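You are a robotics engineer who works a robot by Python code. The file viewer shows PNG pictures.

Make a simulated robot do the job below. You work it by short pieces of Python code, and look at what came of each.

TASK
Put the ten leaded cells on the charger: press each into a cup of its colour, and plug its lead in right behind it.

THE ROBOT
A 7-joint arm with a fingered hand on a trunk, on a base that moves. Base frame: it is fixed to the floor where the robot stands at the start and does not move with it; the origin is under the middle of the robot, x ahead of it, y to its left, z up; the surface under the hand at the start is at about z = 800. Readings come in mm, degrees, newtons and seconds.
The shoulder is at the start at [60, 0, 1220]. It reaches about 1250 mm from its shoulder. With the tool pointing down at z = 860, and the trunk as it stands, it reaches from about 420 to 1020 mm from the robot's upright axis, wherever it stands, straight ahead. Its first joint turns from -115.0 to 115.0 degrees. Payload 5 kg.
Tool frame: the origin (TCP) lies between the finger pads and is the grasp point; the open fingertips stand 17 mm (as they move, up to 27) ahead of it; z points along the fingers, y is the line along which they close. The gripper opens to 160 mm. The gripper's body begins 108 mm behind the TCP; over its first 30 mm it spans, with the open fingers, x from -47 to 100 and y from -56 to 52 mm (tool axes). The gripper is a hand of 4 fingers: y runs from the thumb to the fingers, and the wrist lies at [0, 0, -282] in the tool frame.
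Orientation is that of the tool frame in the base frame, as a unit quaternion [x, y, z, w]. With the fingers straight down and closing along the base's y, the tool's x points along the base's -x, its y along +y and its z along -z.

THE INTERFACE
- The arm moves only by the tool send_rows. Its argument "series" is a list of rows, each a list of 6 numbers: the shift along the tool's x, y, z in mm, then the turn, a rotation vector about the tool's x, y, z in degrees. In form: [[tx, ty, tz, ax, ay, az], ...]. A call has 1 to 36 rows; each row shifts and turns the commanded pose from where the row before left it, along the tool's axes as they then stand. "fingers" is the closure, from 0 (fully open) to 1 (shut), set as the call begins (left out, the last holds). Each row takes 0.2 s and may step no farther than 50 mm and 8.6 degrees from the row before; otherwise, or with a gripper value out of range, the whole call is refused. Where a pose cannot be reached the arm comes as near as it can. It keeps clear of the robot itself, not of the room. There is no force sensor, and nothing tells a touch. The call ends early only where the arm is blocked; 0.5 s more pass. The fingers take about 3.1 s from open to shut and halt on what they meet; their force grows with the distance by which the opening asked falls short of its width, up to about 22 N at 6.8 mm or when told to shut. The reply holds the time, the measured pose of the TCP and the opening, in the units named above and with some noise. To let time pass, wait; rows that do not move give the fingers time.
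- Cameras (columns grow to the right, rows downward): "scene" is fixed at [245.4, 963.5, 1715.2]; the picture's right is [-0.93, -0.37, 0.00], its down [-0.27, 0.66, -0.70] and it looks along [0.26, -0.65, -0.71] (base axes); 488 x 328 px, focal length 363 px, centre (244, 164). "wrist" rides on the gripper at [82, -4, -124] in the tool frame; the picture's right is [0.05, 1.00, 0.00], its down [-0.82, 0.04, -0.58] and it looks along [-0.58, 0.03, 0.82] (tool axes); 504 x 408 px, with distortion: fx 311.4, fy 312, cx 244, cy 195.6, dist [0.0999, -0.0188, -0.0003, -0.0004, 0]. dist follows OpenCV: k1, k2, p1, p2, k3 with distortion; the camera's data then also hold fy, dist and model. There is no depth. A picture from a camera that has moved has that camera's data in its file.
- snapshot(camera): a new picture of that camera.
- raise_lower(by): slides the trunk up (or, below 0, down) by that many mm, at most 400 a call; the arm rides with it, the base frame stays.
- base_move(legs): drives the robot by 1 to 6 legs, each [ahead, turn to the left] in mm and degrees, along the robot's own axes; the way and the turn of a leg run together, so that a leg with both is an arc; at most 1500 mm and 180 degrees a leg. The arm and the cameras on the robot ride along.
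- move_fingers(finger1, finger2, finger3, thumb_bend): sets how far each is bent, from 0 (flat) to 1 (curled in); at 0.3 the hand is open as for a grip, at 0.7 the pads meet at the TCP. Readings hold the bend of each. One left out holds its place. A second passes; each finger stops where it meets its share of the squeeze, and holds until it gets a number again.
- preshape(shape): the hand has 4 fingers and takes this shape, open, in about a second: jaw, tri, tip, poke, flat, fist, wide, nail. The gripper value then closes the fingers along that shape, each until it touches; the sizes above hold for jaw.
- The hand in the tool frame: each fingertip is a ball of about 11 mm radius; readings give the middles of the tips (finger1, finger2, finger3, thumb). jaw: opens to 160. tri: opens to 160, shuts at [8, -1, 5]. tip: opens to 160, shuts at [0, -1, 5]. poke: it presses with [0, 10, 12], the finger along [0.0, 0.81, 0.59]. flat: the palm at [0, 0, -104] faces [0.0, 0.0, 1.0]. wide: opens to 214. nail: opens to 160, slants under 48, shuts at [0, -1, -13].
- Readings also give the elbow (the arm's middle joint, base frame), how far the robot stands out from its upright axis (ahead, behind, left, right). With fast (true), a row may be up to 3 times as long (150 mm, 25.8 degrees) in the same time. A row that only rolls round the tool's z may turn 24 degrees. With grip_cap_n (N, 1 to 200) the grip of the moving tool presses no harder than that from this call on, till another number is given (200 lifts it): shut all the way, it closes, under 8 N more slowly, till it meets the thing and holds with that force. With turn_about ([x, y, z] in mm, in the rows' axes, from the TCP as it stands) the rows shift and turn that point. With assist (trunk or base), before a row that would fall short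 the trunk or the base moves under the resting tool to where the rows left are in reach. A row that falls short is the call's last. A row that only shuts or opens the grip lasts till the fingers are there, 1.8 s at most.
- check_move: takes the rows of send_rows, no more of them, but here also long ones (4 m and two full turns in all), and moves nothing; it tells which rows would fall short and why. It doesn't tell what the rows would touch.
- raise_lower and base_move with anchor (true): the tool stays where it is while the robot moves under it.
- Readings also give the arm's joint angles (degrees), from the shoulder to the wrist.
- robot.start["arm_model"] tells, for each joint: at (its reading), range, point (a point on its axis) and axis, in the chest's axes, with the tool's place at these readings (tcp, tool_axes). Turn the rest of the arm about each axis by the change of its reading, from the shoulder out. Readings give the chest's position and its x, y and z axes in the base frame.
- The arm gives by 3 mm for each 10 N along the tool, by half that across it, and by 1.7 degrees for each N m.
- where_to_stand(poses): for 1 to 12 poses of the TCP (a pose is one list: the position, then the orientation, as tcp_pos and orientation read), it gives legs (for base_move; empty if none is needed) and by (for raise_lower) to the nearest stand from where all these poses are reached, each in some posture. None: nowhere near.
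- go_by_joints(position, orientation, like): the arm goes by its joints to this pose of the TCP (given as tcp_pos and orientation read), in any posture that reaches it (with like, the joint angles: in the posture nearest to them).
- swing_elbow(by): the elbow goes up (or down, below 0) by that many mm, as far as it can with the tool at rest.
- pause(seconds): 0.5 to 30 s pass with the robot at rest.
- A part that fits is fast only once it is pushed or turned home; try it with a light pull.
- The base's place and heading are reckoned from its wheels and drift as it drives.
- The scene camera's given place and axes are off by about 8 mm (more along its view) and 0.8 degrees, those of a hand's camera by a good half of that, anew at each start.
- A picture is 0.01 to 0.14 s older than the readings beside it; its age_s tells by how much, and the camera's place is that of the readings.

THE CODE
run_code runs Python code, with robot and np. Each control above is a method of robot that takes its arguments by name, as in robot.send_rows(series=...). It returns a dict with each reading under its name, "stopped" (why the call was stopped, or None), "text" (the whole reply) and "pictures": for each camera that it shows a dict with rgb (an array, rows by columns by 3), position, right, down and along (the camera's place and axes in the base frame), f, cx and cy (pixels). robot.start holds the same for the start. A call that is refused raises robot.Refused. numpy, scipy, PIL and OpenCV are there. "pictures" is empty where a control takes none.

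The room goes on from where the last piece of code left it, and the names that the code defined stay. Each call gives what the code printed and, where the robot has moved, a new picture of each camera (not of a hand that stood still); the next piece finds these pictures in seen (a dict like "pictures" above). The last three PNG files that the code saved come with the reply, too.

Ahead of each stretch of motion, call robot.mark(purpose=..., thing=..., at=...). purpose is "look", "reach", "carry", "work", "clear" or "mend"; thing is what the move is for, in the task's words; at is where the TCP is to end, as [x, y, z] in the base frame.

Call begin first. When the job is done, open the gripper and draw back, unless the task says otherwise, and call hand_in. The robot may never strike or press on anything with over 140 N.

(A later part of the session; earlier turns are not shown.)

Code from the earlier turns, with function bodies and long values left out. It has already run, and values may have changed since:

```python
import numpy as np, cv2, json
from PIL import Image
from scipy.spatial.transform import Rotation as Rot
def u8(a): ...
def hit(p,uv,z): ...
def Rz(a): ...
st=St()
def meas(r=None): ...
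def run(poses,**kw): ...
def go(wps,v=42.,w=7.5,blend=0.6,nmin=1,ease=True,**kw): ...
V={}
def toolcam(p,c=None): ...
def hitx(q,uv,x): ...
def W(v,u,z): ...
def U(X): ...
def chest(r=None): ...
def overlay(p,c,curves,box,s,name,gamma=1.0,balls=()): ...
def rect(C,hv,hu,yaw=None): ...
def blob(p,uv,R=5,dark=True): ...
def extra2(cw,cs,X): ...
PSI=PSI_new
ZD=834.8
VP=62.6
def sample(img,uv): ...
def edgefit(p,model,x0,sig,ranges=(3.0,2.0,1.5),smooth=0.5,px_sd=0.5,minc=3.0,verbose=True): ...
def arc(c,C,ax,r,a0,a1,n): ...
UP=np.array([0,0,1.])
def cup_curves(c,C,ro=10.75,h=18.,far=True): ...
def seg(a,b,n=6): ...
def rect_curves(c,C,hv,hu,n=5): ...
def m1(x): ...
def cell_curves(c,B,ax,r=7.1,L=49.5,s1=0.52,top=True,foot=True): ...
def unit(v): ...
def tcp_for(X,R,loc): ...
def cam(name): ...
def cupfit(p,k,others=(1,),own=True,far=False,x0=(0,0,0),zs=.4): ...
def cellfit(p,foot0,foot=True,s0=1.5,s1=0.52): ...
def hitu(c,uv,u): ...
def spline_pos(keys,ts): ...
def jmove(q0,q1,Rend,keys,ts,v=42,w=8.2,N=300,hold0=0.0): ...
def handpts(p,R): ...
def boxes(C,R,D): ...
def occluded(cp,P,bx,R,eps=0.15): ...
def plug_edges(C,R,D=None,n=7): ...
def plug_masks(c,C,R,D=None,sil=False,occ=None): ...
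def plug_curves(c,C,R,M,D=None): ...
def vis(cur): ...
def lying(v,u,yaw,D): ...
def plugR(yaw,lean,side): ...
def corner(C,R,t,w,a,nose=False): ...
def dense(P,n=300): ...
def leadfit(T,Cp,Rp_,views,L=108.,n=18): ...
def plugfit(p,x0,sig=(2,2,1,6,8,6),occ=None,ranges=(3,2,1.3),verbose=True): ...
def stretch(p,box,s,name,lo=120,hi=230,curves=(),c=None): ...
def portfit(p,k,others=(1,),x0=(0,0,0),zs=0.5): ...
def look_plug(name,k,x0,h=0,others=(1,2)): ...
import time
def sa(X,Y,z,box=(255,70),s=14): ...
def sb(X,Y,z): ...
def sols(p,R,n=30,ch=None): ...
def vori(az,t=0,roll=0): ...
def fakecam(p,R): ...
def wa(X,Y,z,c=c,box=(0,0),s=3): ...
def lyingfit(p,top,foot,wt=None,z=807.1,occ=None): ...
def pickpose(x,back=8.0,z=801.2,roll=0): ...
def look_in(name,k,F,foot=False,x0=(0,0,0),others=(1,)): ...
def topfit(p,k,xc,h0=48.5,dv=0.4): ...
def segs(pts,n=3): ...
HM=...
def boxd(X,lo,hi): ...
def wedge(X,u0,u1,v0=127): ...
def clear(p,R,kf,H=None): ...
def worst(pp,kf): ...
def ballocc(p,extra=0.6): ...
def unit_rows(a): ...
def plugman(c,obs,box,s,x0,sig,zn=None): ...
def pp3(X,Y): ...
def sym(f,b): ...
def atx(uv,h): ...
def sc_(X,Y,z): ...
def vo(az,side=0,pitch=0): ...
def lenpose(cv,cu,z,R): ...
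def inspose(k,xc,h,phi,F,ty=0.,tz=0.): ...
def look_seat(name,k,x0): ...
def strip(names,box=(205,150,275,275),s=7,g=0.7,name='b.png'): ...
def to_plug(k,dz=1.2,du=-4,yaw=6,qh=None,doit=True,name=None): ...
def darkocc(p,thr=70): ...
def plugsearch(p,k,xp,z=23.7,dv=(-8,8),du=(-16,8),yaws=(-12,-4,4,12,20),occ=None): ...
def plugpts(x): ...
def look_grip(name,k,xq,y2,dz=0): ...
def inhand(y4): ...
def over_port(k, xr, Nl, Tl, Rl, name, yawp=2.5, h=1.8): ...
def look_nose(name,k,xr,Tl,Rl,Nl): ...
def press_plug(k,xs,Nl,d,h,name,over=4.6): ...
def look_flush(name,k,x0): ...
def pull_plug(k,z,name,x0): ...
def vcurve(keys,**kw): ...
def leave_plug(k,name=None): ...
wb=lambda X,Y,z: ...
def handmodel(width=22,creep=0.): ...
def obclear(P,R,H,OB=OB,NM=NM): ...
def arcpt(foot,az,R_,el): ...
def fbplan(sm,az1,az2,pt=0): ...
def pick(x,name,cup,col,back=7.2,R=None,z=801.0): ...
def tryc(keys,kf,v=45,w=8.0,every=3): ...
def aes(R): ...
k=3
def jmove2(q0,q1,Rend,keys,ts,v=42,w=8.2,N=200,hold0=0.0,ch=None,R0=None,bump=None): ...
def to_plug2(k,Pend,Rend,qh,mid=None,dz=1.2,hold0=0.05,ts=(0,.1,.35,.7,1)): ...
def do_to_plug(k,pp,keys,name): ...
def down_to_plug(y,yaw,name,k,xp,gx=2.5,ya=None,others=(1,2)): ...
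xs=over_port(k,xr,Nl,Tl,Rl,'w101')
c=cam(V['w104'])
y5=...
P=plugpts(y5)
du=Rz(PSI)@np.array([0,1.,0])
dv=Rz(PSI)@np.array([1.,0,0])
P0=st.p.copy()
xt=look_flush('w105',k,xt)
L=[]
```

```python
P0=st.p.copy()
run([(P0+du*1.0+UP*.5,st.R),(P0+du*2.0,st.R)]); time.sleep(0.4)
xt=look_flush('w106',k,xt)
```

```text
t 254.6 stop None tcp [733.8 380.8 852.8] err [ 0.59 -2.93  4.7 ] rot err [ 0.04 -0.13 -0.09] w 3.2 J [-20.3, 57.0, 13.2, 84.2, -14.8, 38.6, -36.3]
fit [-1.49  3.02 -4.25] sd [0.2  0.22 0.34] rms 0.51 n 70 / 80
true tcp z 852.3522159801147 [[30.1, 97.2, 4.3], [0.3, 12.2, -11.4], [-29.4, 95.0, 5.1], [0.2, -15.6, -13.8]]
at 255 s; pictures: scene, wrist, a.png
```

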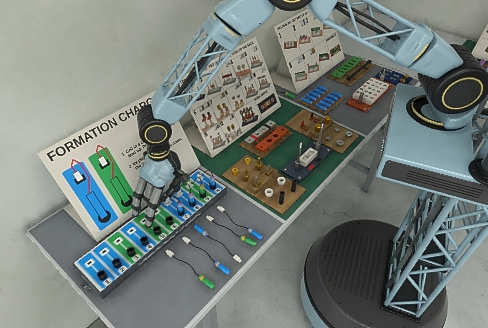

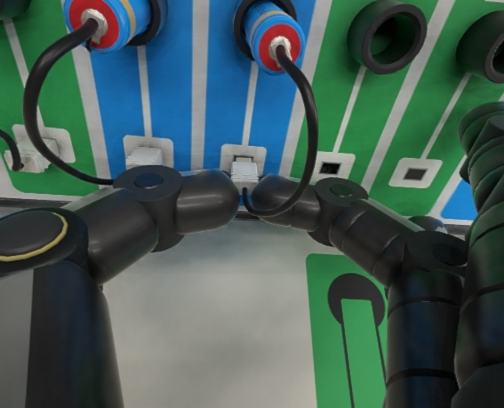

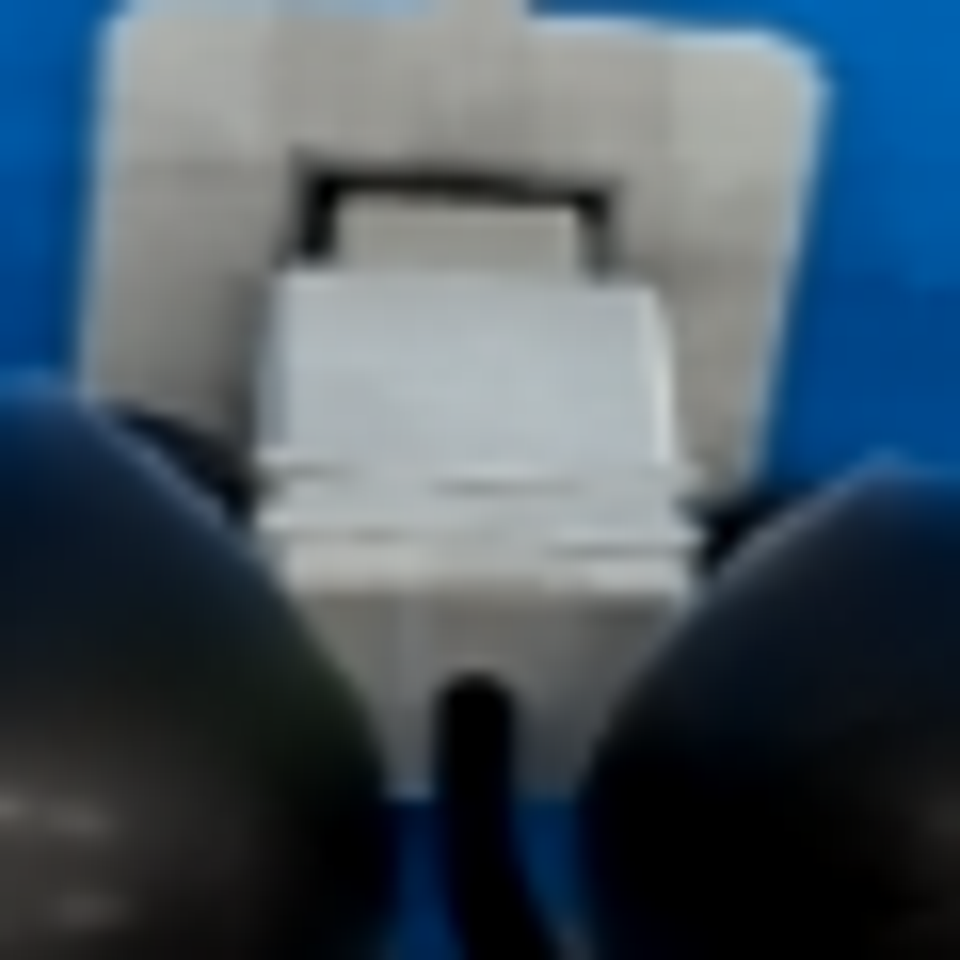

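```python
tgt=st.p-du*0.5; tgt[2]=840.0
go([(tgt,st.R)],v=2.2,ease=False); time.sleep(0.4)
xt=look_flush('w107',k,xt+[0,0,-2]); print(U(meas()[0])-U(st.p))
```

```text
t 255.7 stop None tcp [735.1 379.8 846.4] err [ 2.05 -3.46  6.4 ] rot err [ 0.28 -0.04 -0.1 ] w 3.6 J [-20.5, 57.6, 12.9, 83.9, -14.9, 38.5, -36.1]
fit [-1.46  1.82 -5.62] sd [0.21 0.21 0.31] rms 0.62 n 62 / 80
true tcp z 845.6224503914112 [[30.1, 97.2, 4.3], [0.3, 12.2, -11.4], [-29.4, 95.0, 5.1], [0.2, -15.6, -13.8]]
[ 3.02 -2.65  6.4 ]
at 256 s; pictures: scene, wrist, a.png
```

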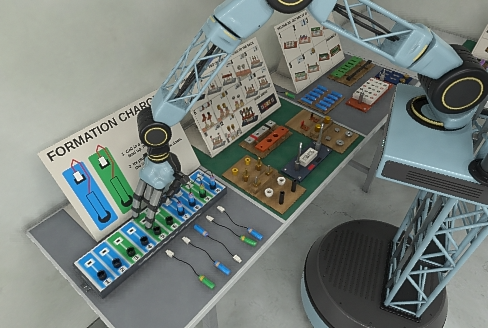

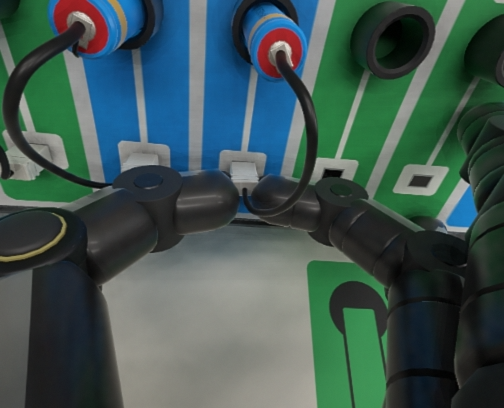

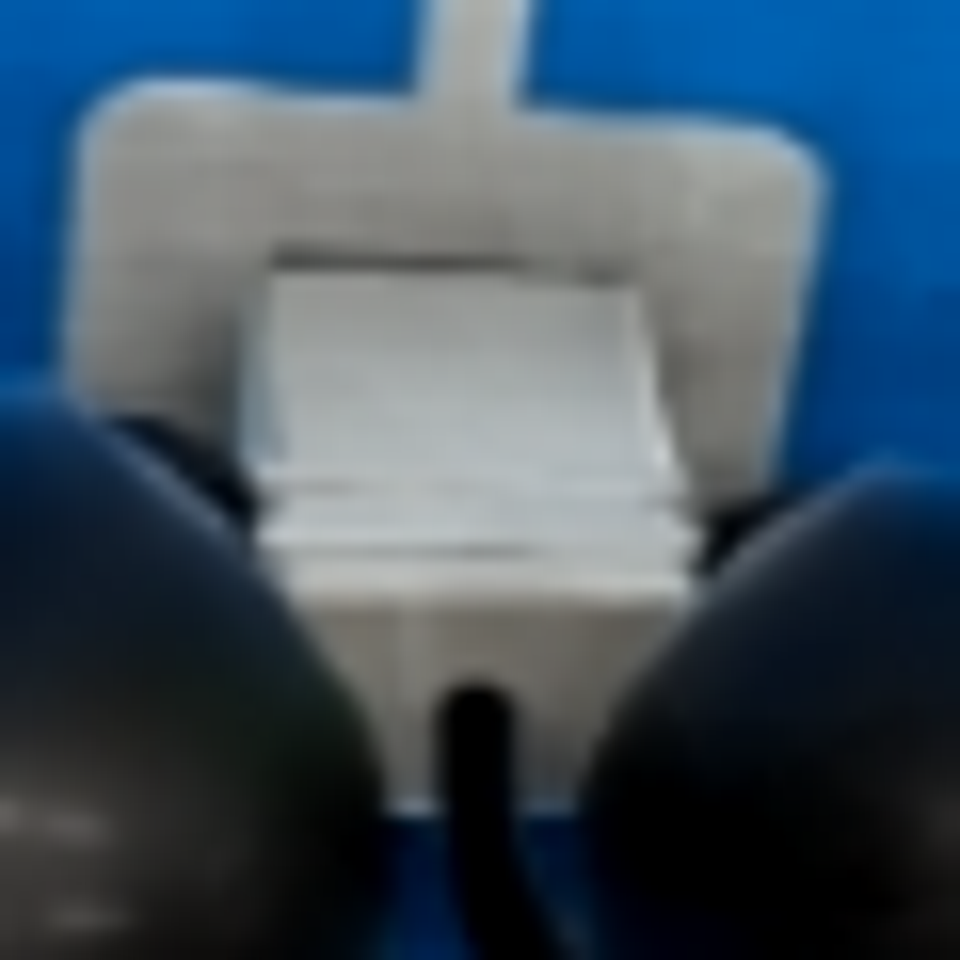

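```python
def strip2(names,box=(215,145,275,205),s=8,lo=30,hi=230,name='b.png'):
    ims=[u8(np.clip((V[n]['rgb']-lo)/(hi-lo),0,1)*255)[box[1]:box[3],box[0]:box[2]] for n in names]; a=np.hstack(ims)
    Image.fromarray(a).resize((a.shape[1]*s,a.shape[0]*s),Image.BICUBIC).save(name)
strip2(['w82','w83','w84','w107'])
for n in ['w62','w82','w83','w107']: print(n,V[n]['tips'].tolist())
```

```text
w62 [[29.9, 94.1, 5.0], [-0.1, 10.7, -11.0], [-30.2, 95.2, 3.3], [0.5, -17.0, -12.5]]
w82 [[30.0, 106.2, -0.2], [-0.1, 13.5, -11.9], [-30.9, 102.6, 1.4], [-0.1, -15.2, -14.0]]
w83 [[30.5, 104.5, 0.5], [-0.1, 13.5, -11.9], [-30.5, 106.4, -1.5], [-0.1, -15.2, -14.0]]
w107 [[30.1, 97.2, 4.3], [0.3, 12.2, -11.4], [-29.4, 95.0, 5.1], [0.2, -15.6, -13.8]]
at 256 s; pictures: b.png
```

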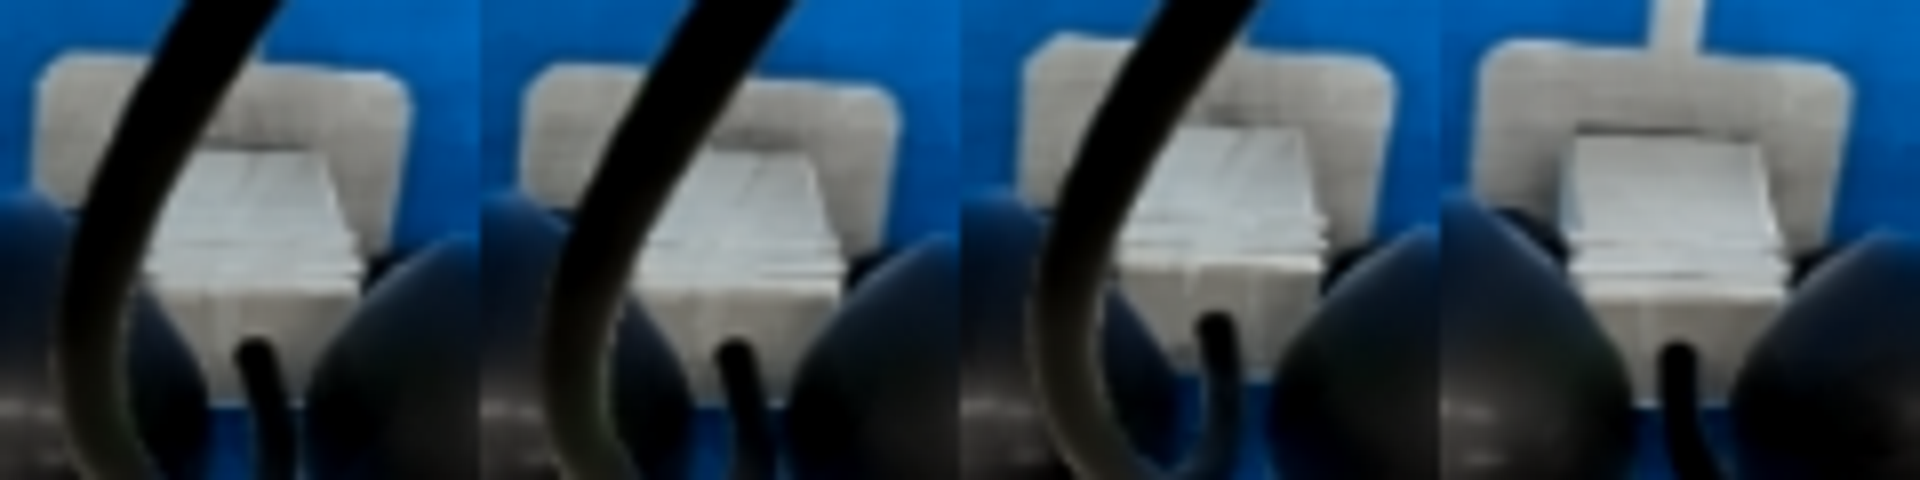

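```python
tgt=st.p-dv*1.5; tgt[2]=837.5
go([(tgt,st.R)],v=1.6,ease=False,fingers=1.0,grip_cap_n=13); time.sleep(0.3)
xt=look_flush('w108',k,xt+[0,0,-2]); print(U(meas()[0])-U(st.p)); strip2(['w83','w107','w108'])
```

```text
t 256.3 stop None tcp [734.8 379.9 846.1] err [ 3.18 -3.82  8.6 ] rot err [ 0.38 -0.17 -0.1 ] w 3.5 J [-20.7, 57.7, 12.8, 83.8, -15.0, 38.6, -36.0]
fit [-2.99  1.48 -7.19] sd [0.21 0.23 0.33] rms 0.56 n 60 / 80
true tcp z 844.6869781988138 [[30.1, 97.2, 4.3], [0.3, 12.2, -11.4], [-29.6, 94.1, 4.9], [0.2, -15.6, -13.8]]
[ 4.2  -2.65  8.6 ]
at 256 s; pictures: scene, wrist, a.png, b.png
```

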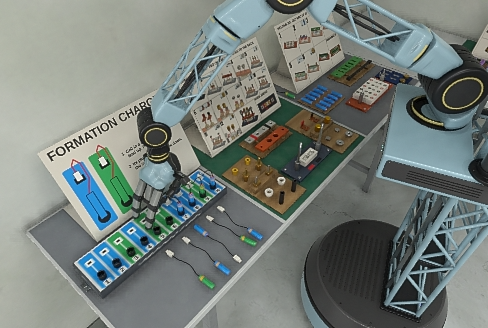

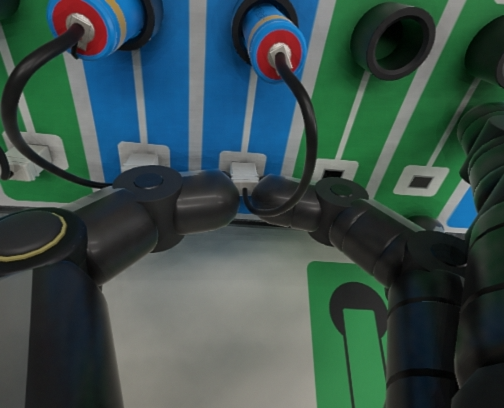

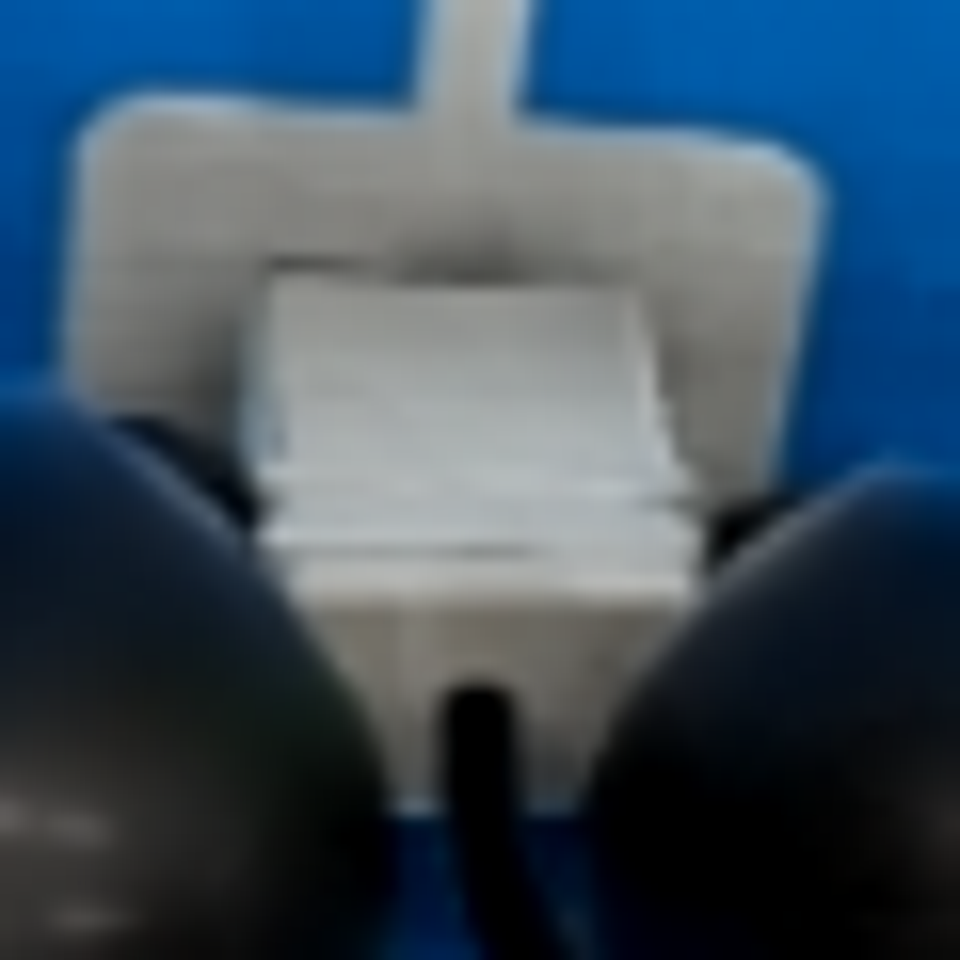

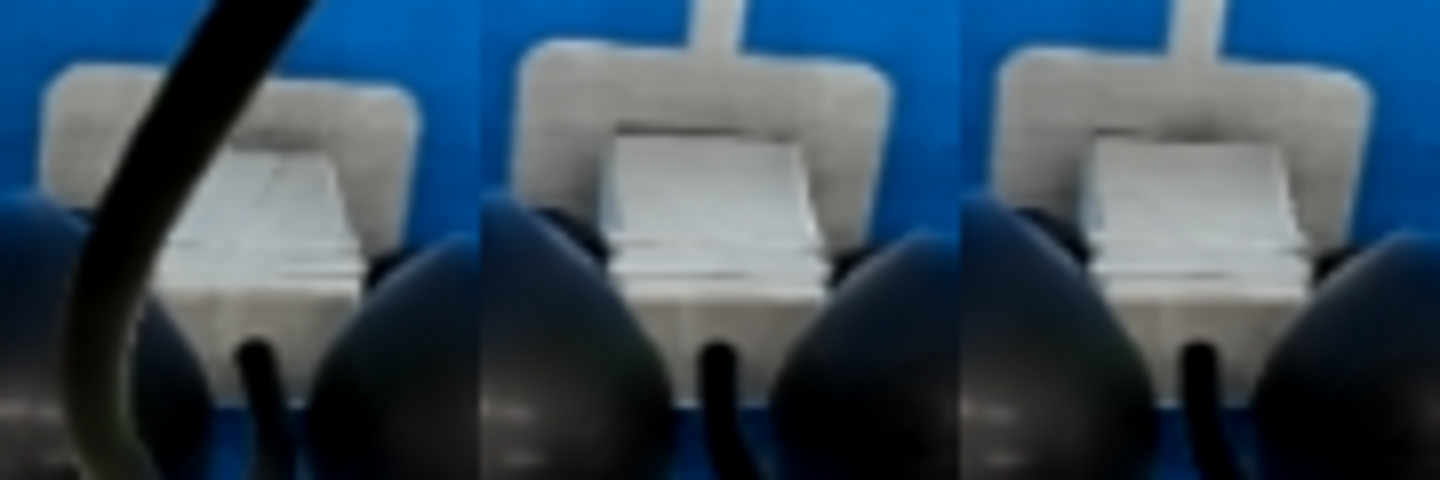

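```python
tgt=st.p-dv*0.3-du*0.6; tgt[2]=848.2
robot.mark(purpose='work',thing='light pull on the plug in port 7',at=[float(x) for x in tgt])
go([(tgt,st.R)],v=4,ease=False); time.sleep(0.4)
xt=look_flush('w109',k,xs+[0,0,1.5]); print(U(meas()[0])-U(st.p)); strip2(['w83','w84','w108','w109'])
```

```text
t 257.2 stop None tcp [733.6 381.2 847.7] err [ 2.45 -2.04 -0.5 ] rot err [ 0.19  0.08 -0.1 ] w 1.1 J [-20.4, 57.3, 13.1, 84.3, -14.9, 38.3, -36.2]
fit [-1.76  0.87  0.74] sd [0.23 0.24 0.35] rms 0.57 n 60 / 80
true tcp z 847.464746347027 [[30.1, 97.2, 4.3], [0.3, 12.2, -11.4], [-29.6, 94.1, 4.9], [-0.6, -14.8, -13.3]]
[ 2.96 -1.18 -0.5 ]
at 257 s; pictures: scene, wrist, a.png, b.png
```

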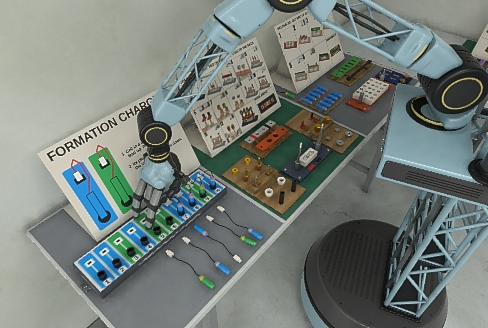

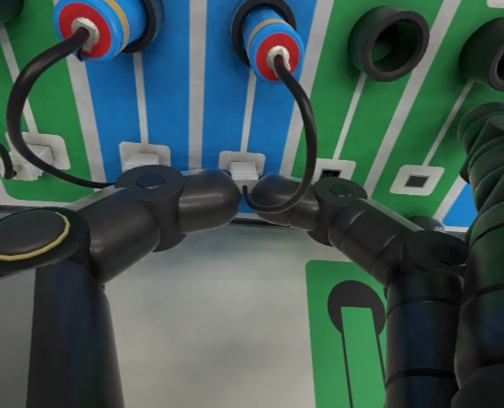

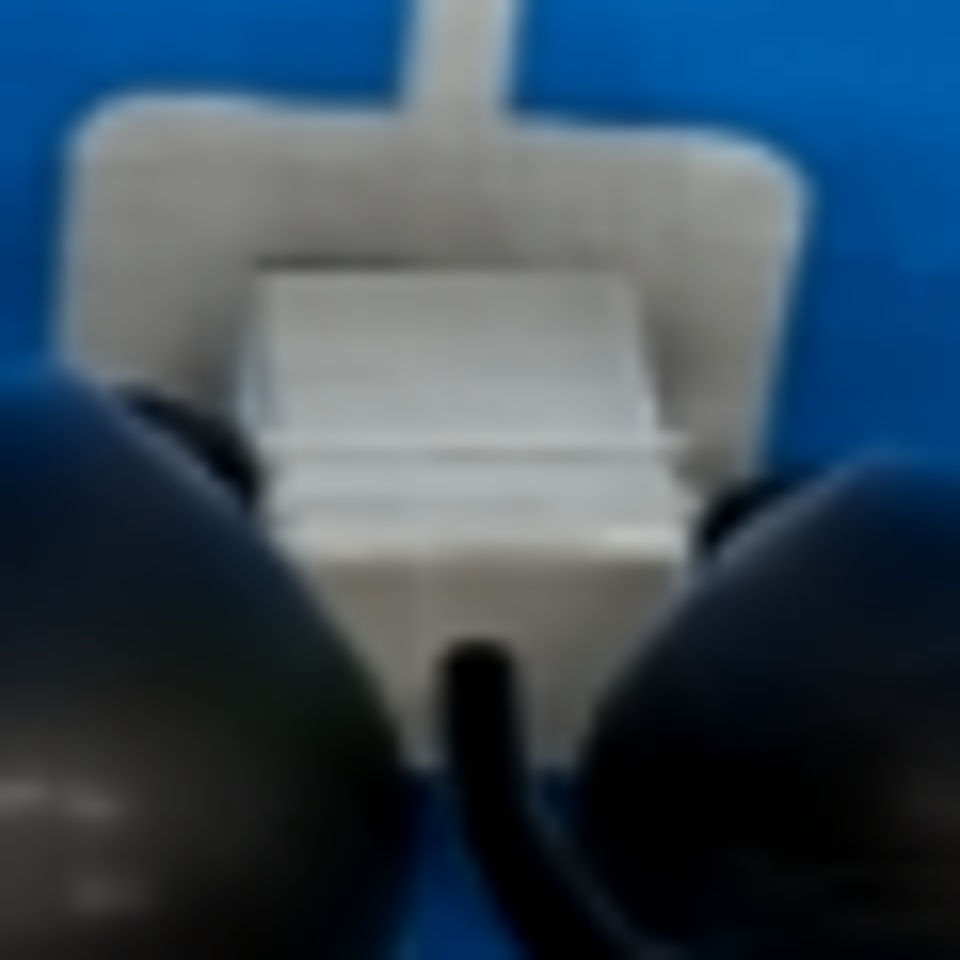

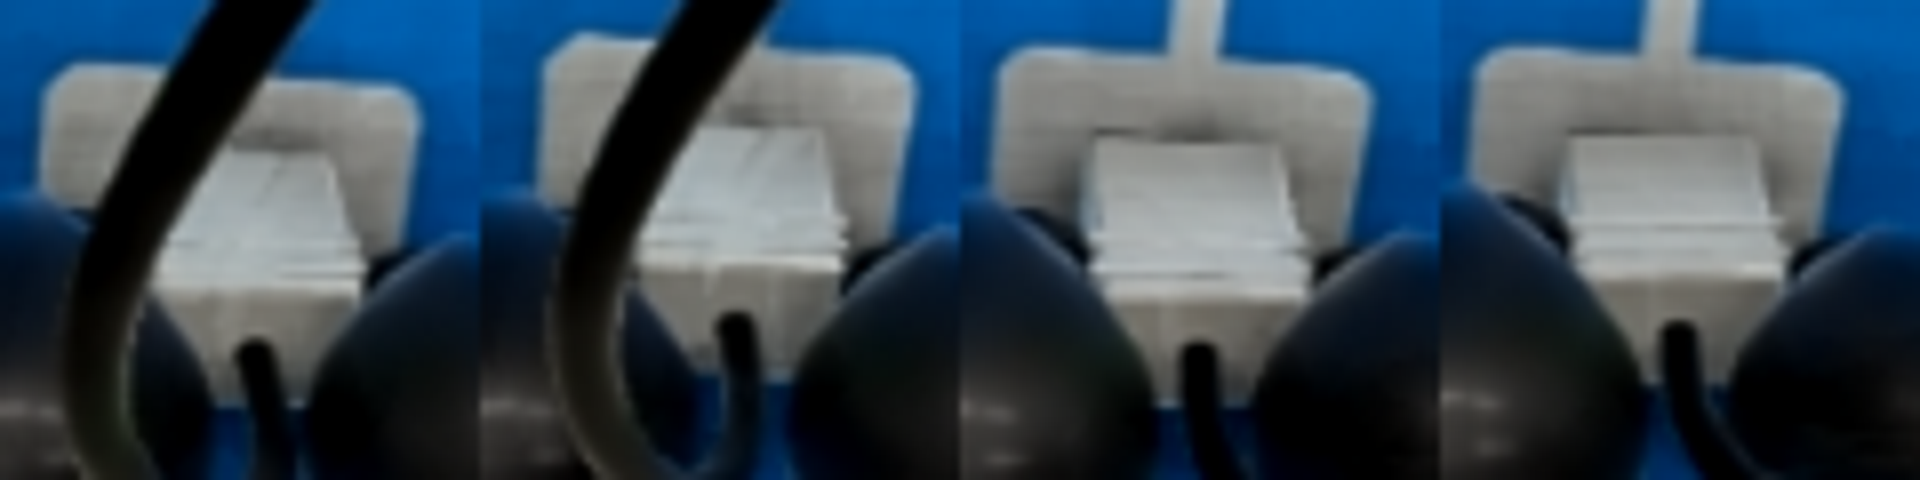

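```python
for n,q in V.items():
    if 'cmd' in q:
        a_=U(q['cmd'][0])
        if a_[1]<-200: print(n,np.round(a_,1),np.round(aes(q['cmd'][1])),q['width'])
print(np.round(HM[-23:]).tolist())
```

```text
w45 [-185. -765. 1005.] [-172.   -0.    0.] 22.2
w46 [-215.6 -722.6  823.2] [-85.  -0.   0.] 22.2
w47 [-214.8 -723.2  825.2] [-85.  -0.   0.] 5.7
w66 [  62. -596.  925.] [90. -0. -7.] 23.3
w67 [  72.7 -588.8  815. ] [90. -0. -5.] 23.3
w68 [  67.1 -590.6  824.8] [90. -0. -5.] 0.1
w69 [  72.6 -590.   800.2] [90. -0. -4.] 21.2
w70 [  66.6 -590.   821.2] [90. -0. -4.] 16.8
w71 [ -26. -597.  814.] [ 90.  -0. -15.] 16.8
w72 [  94.2 -590.   825.2] [-176.   -0.    0.] 21.0
w73 [  94.1 -590.3  825.2] [-170.   -0.    0.] 5.5
w86 [ -50. -992.  925.] [-5. -0. -3.] 22.8
w87 [  -50.9 -1013.5   819. ] [ 3.  3. -4.] 47.2
w88 [  -49.6 -1037.    802.2] [ 3.  3. -4.] 16.4
w89 [  -50.  -1018.5   876.8] [ -3.  -5. -18.] 13.3
w90 [ -50. -876. 1005.] [-10. -12. -36.] 13.2
w91 [-200.9 -793.8  816. ] [-30.  -0. -16.] 13.2
w92 [-139.7 -694.7  828. ] [-103.   -0.    0.] 22.6
w93 [-142.9 -689.9  825. ] [-104.   -0.    0.] 5.3
[[-33.0, -41.0, -122.0, 15.0], [-33.0, -41.0, -155.0, 15.0], [-33.0, 0.0, -122.0, 15.0], [-33.0, 0.0, -155.0, 15.0], [-33.0, 38.0, -122.0, 15.0], [-33.0, 38.0, -155.0, 15.0], [0.0, -41.0, -122.0, 15.0], [0.0, -41.0, -155.0, 15.0], [0.0, 0.0, -122.0, 15.0], [0.0, 0.0, -155.0, 15.0], [0.0, 38.0, -122.0, 15.0], [0.0, 38.0, -155.0, 15.0], [33.0, -41.0, -122.0, 15.0], [33.0, -41.0, -155.0, 15.0], [33.0, 0.0, -122.0, 15.0], [33.0, 0.0, -155.0, 15.0], [33.0, 38.0, -122.0, 15.0], [33.0, 38.0, -155.0, 15.0], [85.0, -12.0, -128.0, 17.0], [85.0, 6.0, -128.0, 17.0], [0.0, 0.0, -200.0, 50.0], [0.0, 0.0, -240.0, 50.0], [0.0, 0.0, -282.0, 50.0]]
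at 257 s; pictures: none, as the robot has not moved
```

```python
def gapcurves():
    out=[]
    for u_ in (-661,-537): out.append(np.array([W(124,u_,800),W(124+0.554*120,u_,920)]))
    out.append(np.array([W(124,-661,800),W(124,-760,800)])); out.append(np.array([W(124,-537,800),W(124,-440,800)]))
    out.append(np.array([W(114,-623.5,807),W(163,-624,807)]))
    out.append(np.array([W(-50,-612.5,805),W(90.6,-612.5,805),W(90.6,-774,805)]))
    return [dense(x,20) for x in out]
for n,f in (('w66','a.png'),('w73','b.png'),('w72','c.png')):
    overlay(V[n],cam(V[n]),gapcurves(),(0,0,504,408),2,f,0.7)
```

```text
at 257 s; pictures: a.png, b.png, c.png
```

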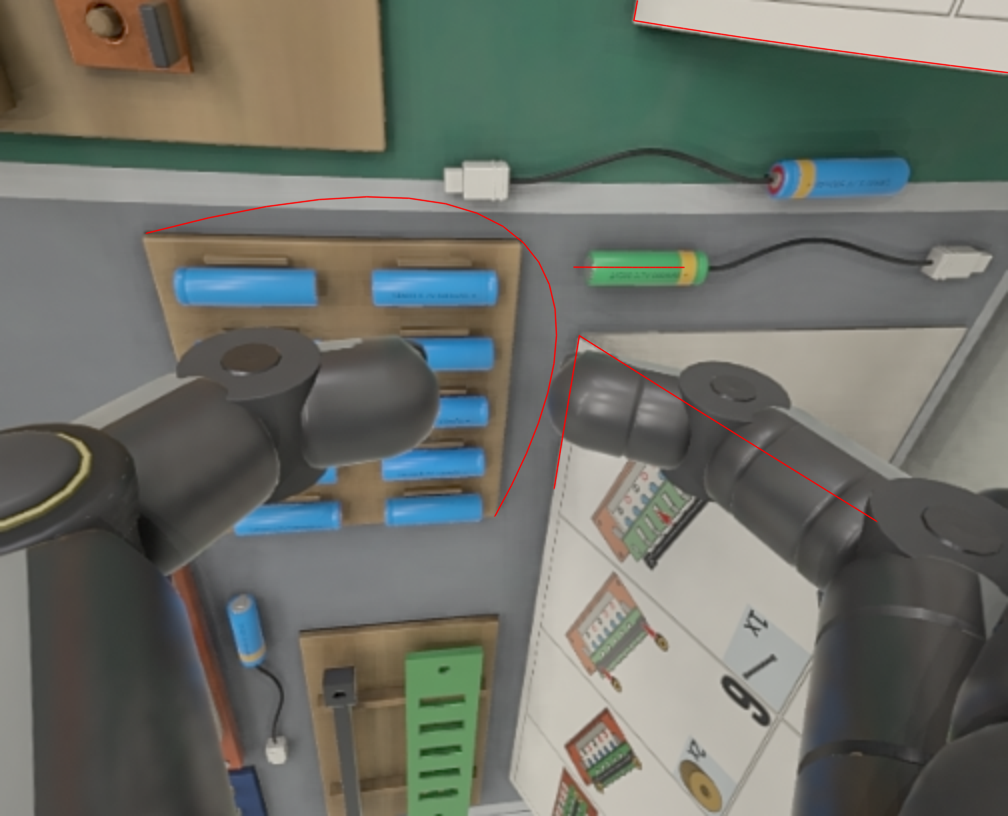

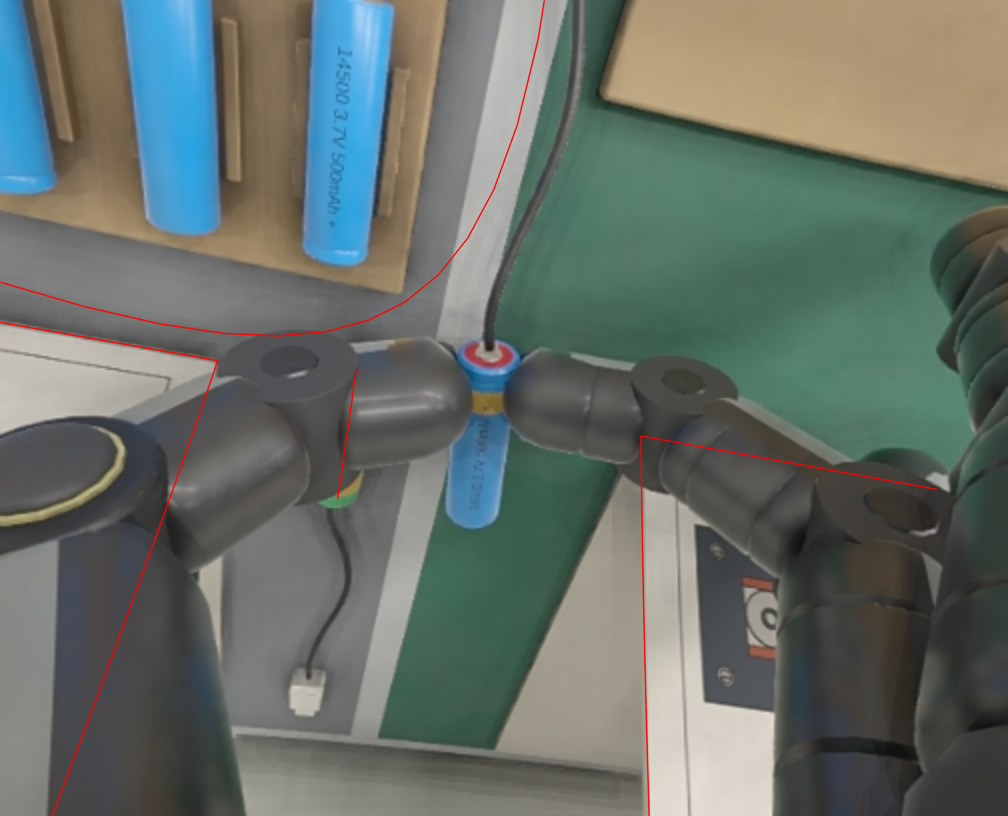

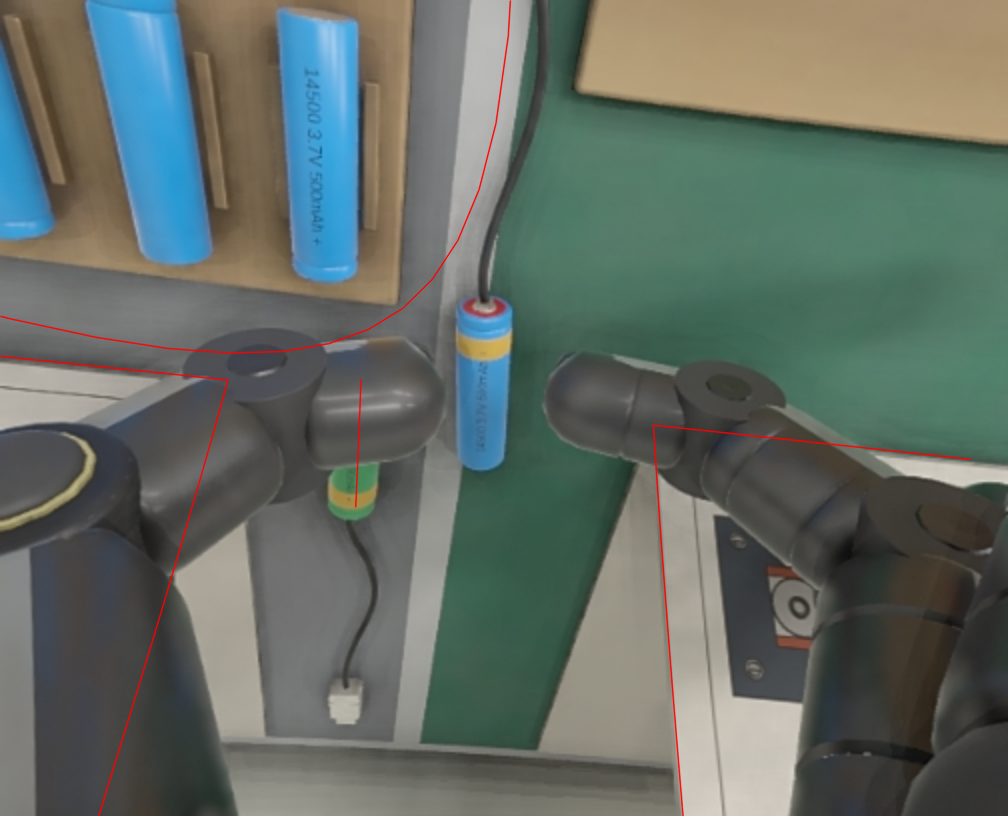

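```python
p=V['w72']; q=toolcam(p); print(p['tips'],p['width'])
def ringx(x,y,z,r,n=40): t=np.linspace(0,2*np.pi,n); return np.c_[np.full(n,x),y+r*np.cos(t),z+r*np.sin(t)]
def ray_x(uv,x): 
    return hitx(q,uv,x)
for nm,uv,w in (('th hub',(128,179),72),('f2 hub',(365,193),54),('f2 mid',(478,258),0),('th mid',(0,245),0)):
    for hl in (10,11.5,13,14.5):
        X=ray_x(uv,hl); d=(X-q['position'])@q['along']; print(nm,hl,np.round(X,1),'r',round(w/2/311*d,1))
cv_=[]
for hl,uv,r in ((13.5,(128,179),12.5),(11.5,(365,193),10.5)):
    X=ray_x(uv,hl); cv_+=[ringx(hl,X[1],X[2],r),ringx(-hl,X[1],X[2],r)]
overlay(p,q,cv_,(0,140,504,408),3,'a.png',0.5)
```

```text
[[ 29.8 123.7 -14.3]
 [ -0.1  20.7 -11.3]
 [-30.1 122.3 -12.8]
 [ -0.5 -22.4 -13.4]] 21.0
th hub 10 [ 10.  -48.5 -15.4] r 14.6
th hub 11.5 [ 11.5 -47.6 -17.7] r 14.3
th hub 13 [ 13.  -46.7 -20. ] r 14.0
th hub 14.5 [ 14.5 -45.8 -22.3] r 13.7
f2 hub 10 [ 10.   47.1 -17.9] r 11.1
f2 hub 11.5 [ 11.5  46.  -20.1] r 10.9
f2 hub 13 [ 13.   44.8 -22.4] r 10.6
f2 hub 14.5 [ 14.5  43.6 -24.6] r 10.4
f2 mid 10 [ 10.   70.7 -51.5] r 0.0
f2 mid 11.5 [ 11.5  69.  -53. ] r 0.0
f2 mid 13 [ 13.   67.3 -54.5] r 0.0
f2 mid 14.5 [ 14.5  65.7 -56. ] r 0.0
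th mid 10 [ 10.  -72.7 -53.2] r 0.0
th mid 11.5 [ 11.5 -71.3 -54.7] r 0.0
th mid 13 [ 13.  -69.9 -56.2] r 0.0
th mid 14.5 [ 14.5 -68.5 -57.7] r 0.0
at 257 s; pictures: a.png
```

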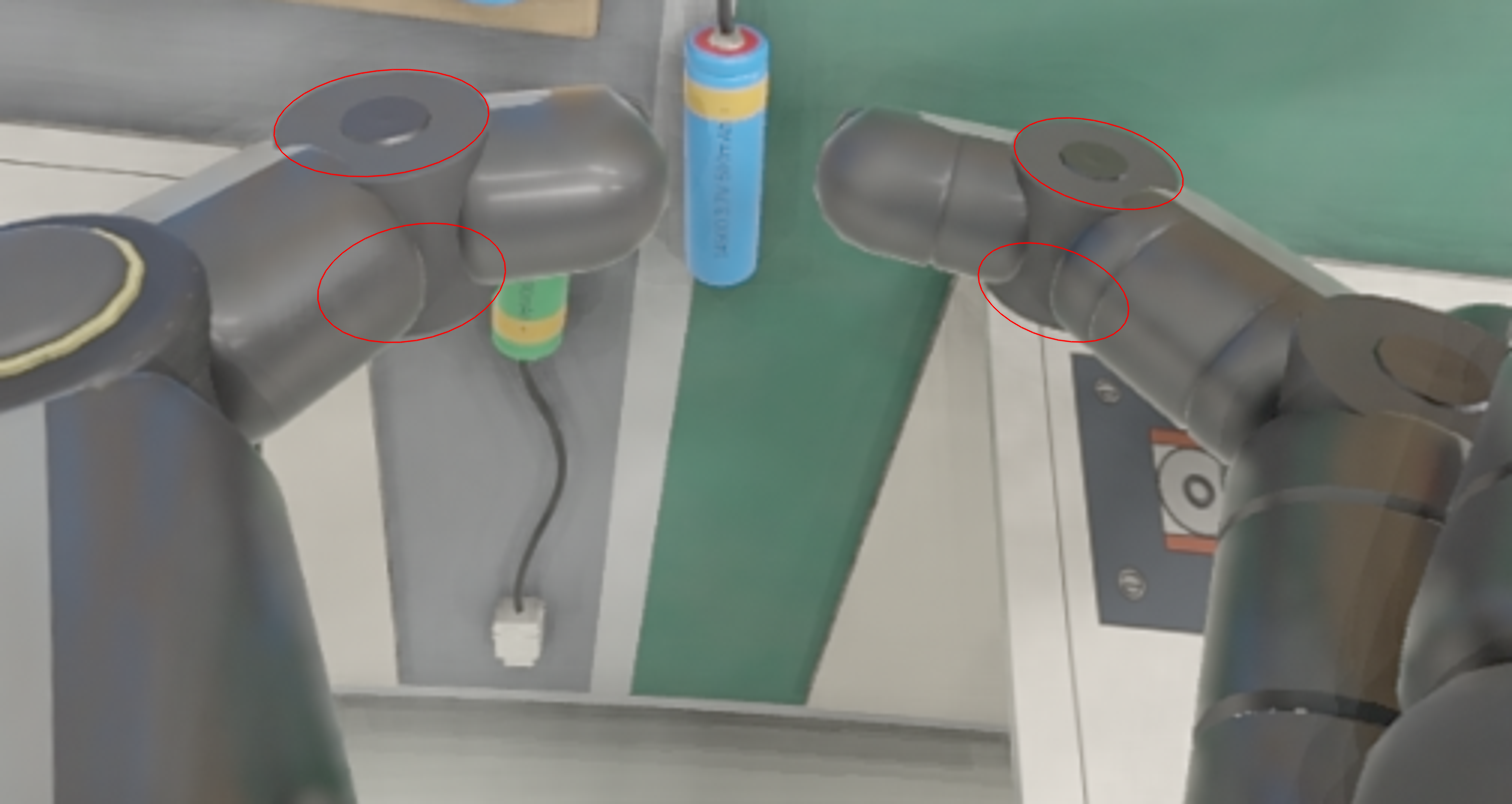

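```python
def handfine(width=22,creep=0.):
    H=handmodel(width,creep); d=(width-22)/2*.9; ex=[]
    for y_,z_,hl,r in ((-47-d,-21,13,12.5),(47+d,-19,10.5,10.5),(-70-d*.6,-56,13.5,15),(67+d*.6,-54,12,12.5)):
        for s in (-1,1): ex.append(np.c_[ringx(s*hl,y_,z_,r,16),np.zeros(16)])
    dj=np.array([107,-33.])+creep*np.array([-20,13.])
    for x_ in (30,-30):
        for s in (-1,1): ex.append(np.c_[ringx(x_+s*10.5,*dj,10.5,16),np.zeros(16)])
    return np.vstack([H]+ex)
def gapclear(P,R,H):
    X=U(P+H[:,:3]@R.T); r=H[:,3]; far=np.abs(H[:,1])>36
    return {'b2':(wedge(X,-537,-125,124)-r).min(),'b3':(wedge(X,-1085,-661,124)-r).min(),'tray':(boxd(X,[-50,-774,700],[90.6,-612.5,805])-r).min(),'plain':(boxd(X,[-42,-768,700],[82,-622,819.5])-r).min(),
            'tray2':(boxd(X,[-200,-579,700],[37.4,-450,806])-r).min(),'table':((X[:,2]-800-r)[far&(H[:,1]<80)]).min(),'spare':((X[:,2]-800-r)[H[:,1]>=80]).min()}
Hs=[handfine(14,0),handfine(6,0.4),handfine(6,1.0)]
res=[]
for vt in (113,115,117):
  for az in np.arange(176,198,2):
    for pt in (0,-8,-14,-20,-26):
      for sd in (0,2,4,6,8):
        R=vo(az,sd,pt); cc=W(vt,-623.6,807.1); P=tcp_for(cc,R,np.array([0,-2.3,-5.0]))
        C=[gapclear(P,R,H) for H in Hs]; m={n:min(c_[n] for c_ in (C if n!='spare' else C[:2])) for n in C[0]}
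        res.append((min(m['b2'],m['b3'],m['tray'],m['plain'],m['table']+1,m['spare']+2),vt,az,pt,sd,{n:round(float(v),1) for n,v in m.items()}))
for vt in (113,115,117):
    for r_ in sorted([r_ for r_ in res if r_[1]==vt],key=lambda r_:-r_[0])[:5]: print(r_)
```

```text
(np.float64(-1.3971805043482322), 113, np.int64(188), -26, 8, {'b2': 0.7, 'b3': -1.4, 'tray': 8.6, 'plain': 14.7, 'tray2': 12.3, 'table': -0.7, 'spare': -1.1})
(np.float64(-2.3095320394511134), 113, np.int64(186), -26, 8, {'b2': -2.3, 'b3': -0.2, 'tray': 9.1, 'plain': 13.1, 'tray2': 16.0, 'table': -0.7, 'spare': -1.1})
(np.float64(-2.314263909073353), 113, np.int64(188), -20, 8, {'b2': -2.0, 'b3': -2.3, 'tray': 9.6, 'plain': 16.6, 'tray2': 15.6, 'table': 0.4, 'spare': 2.5})
(np.float64(-2.389855555665613), 113, np.int64(190), -20, 6, {'b2': -1.5, 'b3': -2.4, 'tray': 9.0, 'plain': 17.5, 'tray2': 11.1, 'table': 1.8, 'spare': -1.2})
(np.float64(-2.660950301170445), 113, np.int64(190), -26, 8, {'b2': 3.8, 'b3': -2.7, 'tray': 8.2, 'plain': 16.1, 'tray2': 8.9, 'table': -0.7, 'spare': -1.1})
(np.float64(-3.0335132494322004), 115, np.int64(188), -26, 8, {'b2': -1.0, 'b3': -3.0, 'tray': 10.3, 'plain': 16.6, 'tray2': 14.1, 'table': -0.7, 'spare': -1.1})
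(np.float64(-3.0614485374485185), 115, np.int64(190), -26, 6, {'b2': -0.7, 'b3': -3.1, 'tray': 9.8, 'plain': 17.5, 'tray2': 10.3, 'table': 0.6, 'spare': -4.7})
(np.float64(-3.775977100501697), 115, np.int64(188), -26, 6, {'b2': -3.8, 'b3': -1.9, 'tray': 10.3, 'plain': 16.3, 'tray2': 14.2, 'table': 0.6, 'spare': -4.7})
(np.float64(-4.008021369615142), 115, np.int64(188), -20, 8, {'b2': -3.8, 'b3': -4.0, 'tray': 11.3, 'plain': 18.5, 'tray2': 17.3, 'table': 0.4, 'spare': 2.5})
(np.float64(-4.058771453729917), 115, np.int64(186), -26, 8, {'b2': -4.1, 'b3': -1.9, 'tray': 10.8, 'plain': 14.9, 'tray2': 17.8, 'table': -0.7, 'spare': -1.1})
(np.float64(-4.782752663711017), 117, np.int64(188), -26, 8, {'b2': -2.8, 'b3': -4.8, 'tray': 12.0, 'plain': 18.4, 'tray2': 15.9, 'table': -0.7, 'spare': -1.1})
(np.float64(-4.810687951727335), 117, np.int64(190), -26, 6, {'b2': -2.5, 'b3': -4.8, 'tray': 11.6, 'plain': 19.5, 'tray2': 12.2, 'table': 0.6, 'spare': -4.7})
(np.float64(-5.525216514780514), 117, np.int64(188), -26, 6, {'b2': -5.5, 'b3': -3.4, 'tray': 12.0, 'plain': 18.2, 'tray2': 16.1, 'table': 0.6, 'spare': -4.7})
(np.float64(-5.757260783893934), 117, np.int64(188), -20, 8, {'b2': -5.5, 'b3': -5.8, 'tray': 13.0, 'plain': 20.5, 'tray2': 18.9, 'table': 0.4, 'spare': 2.5})
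(np.float64(-5.808010868008709), 117, np.int64(186), -26, 8, {'b2': -5.8, 'b3': -3.5, 'tray': 12.5, 'plain': 16.6, 'tray2': 19.6, 'table': -0.7, 'spare': -1.1})
at 257 s; pictures: none, as the robot has not moved
```

```python
c=cam(V['w66'])
PC=[]
for uv in ((497,288),(494,354),(488,412),(484,463),(481,509)):
    X=U(hit(c,np.array(uv)/2,812.1)); PC.append(X[1]); print(np.round(X,1))
def plaind(X): return np.min([np.hypot(np.hypot(X[:,1]-u_,X[:,2]-812.3),np.maximum(0,np.maximum(X[:,0]-81,-42-X[:,0])))-7.1 for u_ in PC],0)
def gapclear(P,R,H):
    X=U(P+H[:,:3]@R.T); r=H[:,3]; far=np.abs(H[:,1])>36
    return {'b2':(wedge(X,-537,-125,124)-r).min(),'b3':(wedge(X,-1085,-661,124)-r).min(),'tray':(boxd(X,[-50,-774,700],[90.6,-612.5,805])-r).min(),'plain':(plaind(X)-r).min(),
            'table':((X[:,2]-800-r)[far&(H[:,1]<80)]).min(),'spare':((X[:,2]-800-r)[H[:,1]>=80]).min()}
res=[]
for vt in (116,119,122):
  for az in np.arange(-34,-6,3):
    for pt in (-6,-3,0,3,6,10):
      for sd in (7,9,11,13):
        R=vo(az,sd,pt); cc=W(vt,-623.6,807.1); P=tcp_for(cc,R,np.array([0,-2.3,-5.3]))
        C=[gapclear(P,R,H) for H in Hs[:2]]; m={n:min(c_[n] for c_ in C) for n in C[0]}
        res.append((round(float(min(m['b2'],m['b3'],m['tray'],m['plain']+1,m['table']+3,m['spare']+2)),1),vt,int(az),pt,sd,{n:round(float(v),1) for n,v in m.items()}))
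for vt in (116,119,122):
    for r_ in sorted([r_ for r_ in res if r_[1]==vt],key=lambda r_:-r_[0])[:7]: print(r_)
```

```text
[  81.5 -630.8  812.1]
[  82.3 -663.1  812.1]
[  81.6 -695.7  812.1]
[  81.5 -728.2  812.1]
[  81.7 -761.   812.1]
(4.1, 116, -19, -3, 11, {'b2': 4.4, 'b3': 5.1, 'tray': 12.5, 'plain': 3.1, 'table': 1.5, 'spare': 17.9})
(3.9, 116, -16, -6, 11, {'b2': 4.3, 'b3': 8.3, 'tray': 13.7, 'plain': 3.5, 'table': 0.9, 'spare': 16.2})
(3.8, 116, -13, -6, 11, {'b2': 3.8, 'b3': 3.8, 'tray': 14.5, 'plain': 3.1, 'table': 0.9, 'spare': 16.2})
(3.4, 116, -22, 3, 11, {'b2': 4.4, 'b3': 5.4, 'tray': 10.9, 'plain': 2.4, 'table': 1.5, 'spare': 17.9})
(3.2, 116, -19, -6, 11, {'b2': 4.5, 'b3': 3.2, 'tray': 12.9, 'plain': 4.3, 'table': 0.9, 'spare': 16.2})
(3.1, 116, -22, -3, 13, {'b2': 3.5, 'b3': 4.3, 'tray': 12.2, 'plain': 6.0, 'table': 0.1, 'spare': 21.8})
(3.1, 116, -16, -3, 11, {'b2': 4.6, 'b3': 9.9, 'tray': 13.3, 'plain': 2.1, 'table': 1.5, 'spare': 17.9})
(3.7, 119, -19, -3, 11, {'b2': 3.7, 'b3': 5.1, 'tray': 15.0, 'plain': 3.1, 'table': 1.5, 'spare': 17.9})
(3.4, 119, -22, 3, 11, {'b2': 3.6, 'b3': 5.2, 'tray': 12.9, 'plain': 2.4, 'table': 1.5, 'spare': 17.9})
(3.4, 119, -16, -6, 11, {'b2': 3.4, 'b3': 6.4, 'tray': 16.3, 'plain': 3.5, 'table': 0.9, 'spare': 16.2})
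(3.2, 119, -19, -6, 11, {'b2': 4.0, 'b3': 3.2, 'tray': 15.5, 'plain': 4.3, 'table': 0.9, 'spare': 16.2})
(3.1, 119, -25, 6, 11, {'b2': 3.1, 'b3': 5.5, 'tray': 11.2, 'plain': 2.9, 'table': 0.9, 'spare': 16.2})
(3.1, 119, -16, -3, 11, {'b2': 3.4, 'b3': 8.2, 'tray': 15.8, 'plain': 2.1, 'table': 1.5, 'spare': 17.9})
(2.9, 119, -25, 10, 11, {'b2': 3.2, 'b3': 13.7, 'tray': 8.9, 'plain': 1.9, 'table': 0.0, 'spare': 13.9})
(3.3, 122, -19, -3, 11, {'b2': 3.3, 'b3': 5.1, 'tray': 16.0, 'plain': 3.1, 'table': 1.5, 'spare': 17.9})
(3.2, 122, -22, 3, 11, {'b2': 3.2, 'b3': 5.1, 'tray': 12.9, 'plain': 2.4, 'table': 1.5, 'spare': 17.9})
(3.2, 122, -19, -6, 11, {'b2': 3.8, 'b3': 3.2, 'tray': 17.2, 'plain': 4.3, 'table': 0.9, 'spare': 16.2})
(2.8, 122, -19, 0, 11, {'b2': 2.8, 'b3': 7.2, 'tray': 14.5, 'plain': 1.8, 'table': 2.2, 'spare': 19.5})
(2.8, 122, -16, -6, 11, {'b2': 2.8, 'b3': 3.8, 'tray': 17.5, 'plain': 3.5, 'table': 0.9, 'spare': 16.2})
(2.6, 122, -22, 0, 11, {'b2': 2.6, 'b3': 2.7, 'tray': 14.5, 'plain': 3.5, 'table': 2.2, 'spare': 19.5})
(2.6, 122, -16, -3, 11, {'b2': 2.6, 'b3': 5.6, 'tray': 16.0, 'plain': 2.1, 'table': 1.5, 'spare': 17.9})
at 257 s; pictures: none, as the robot has not moved
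```

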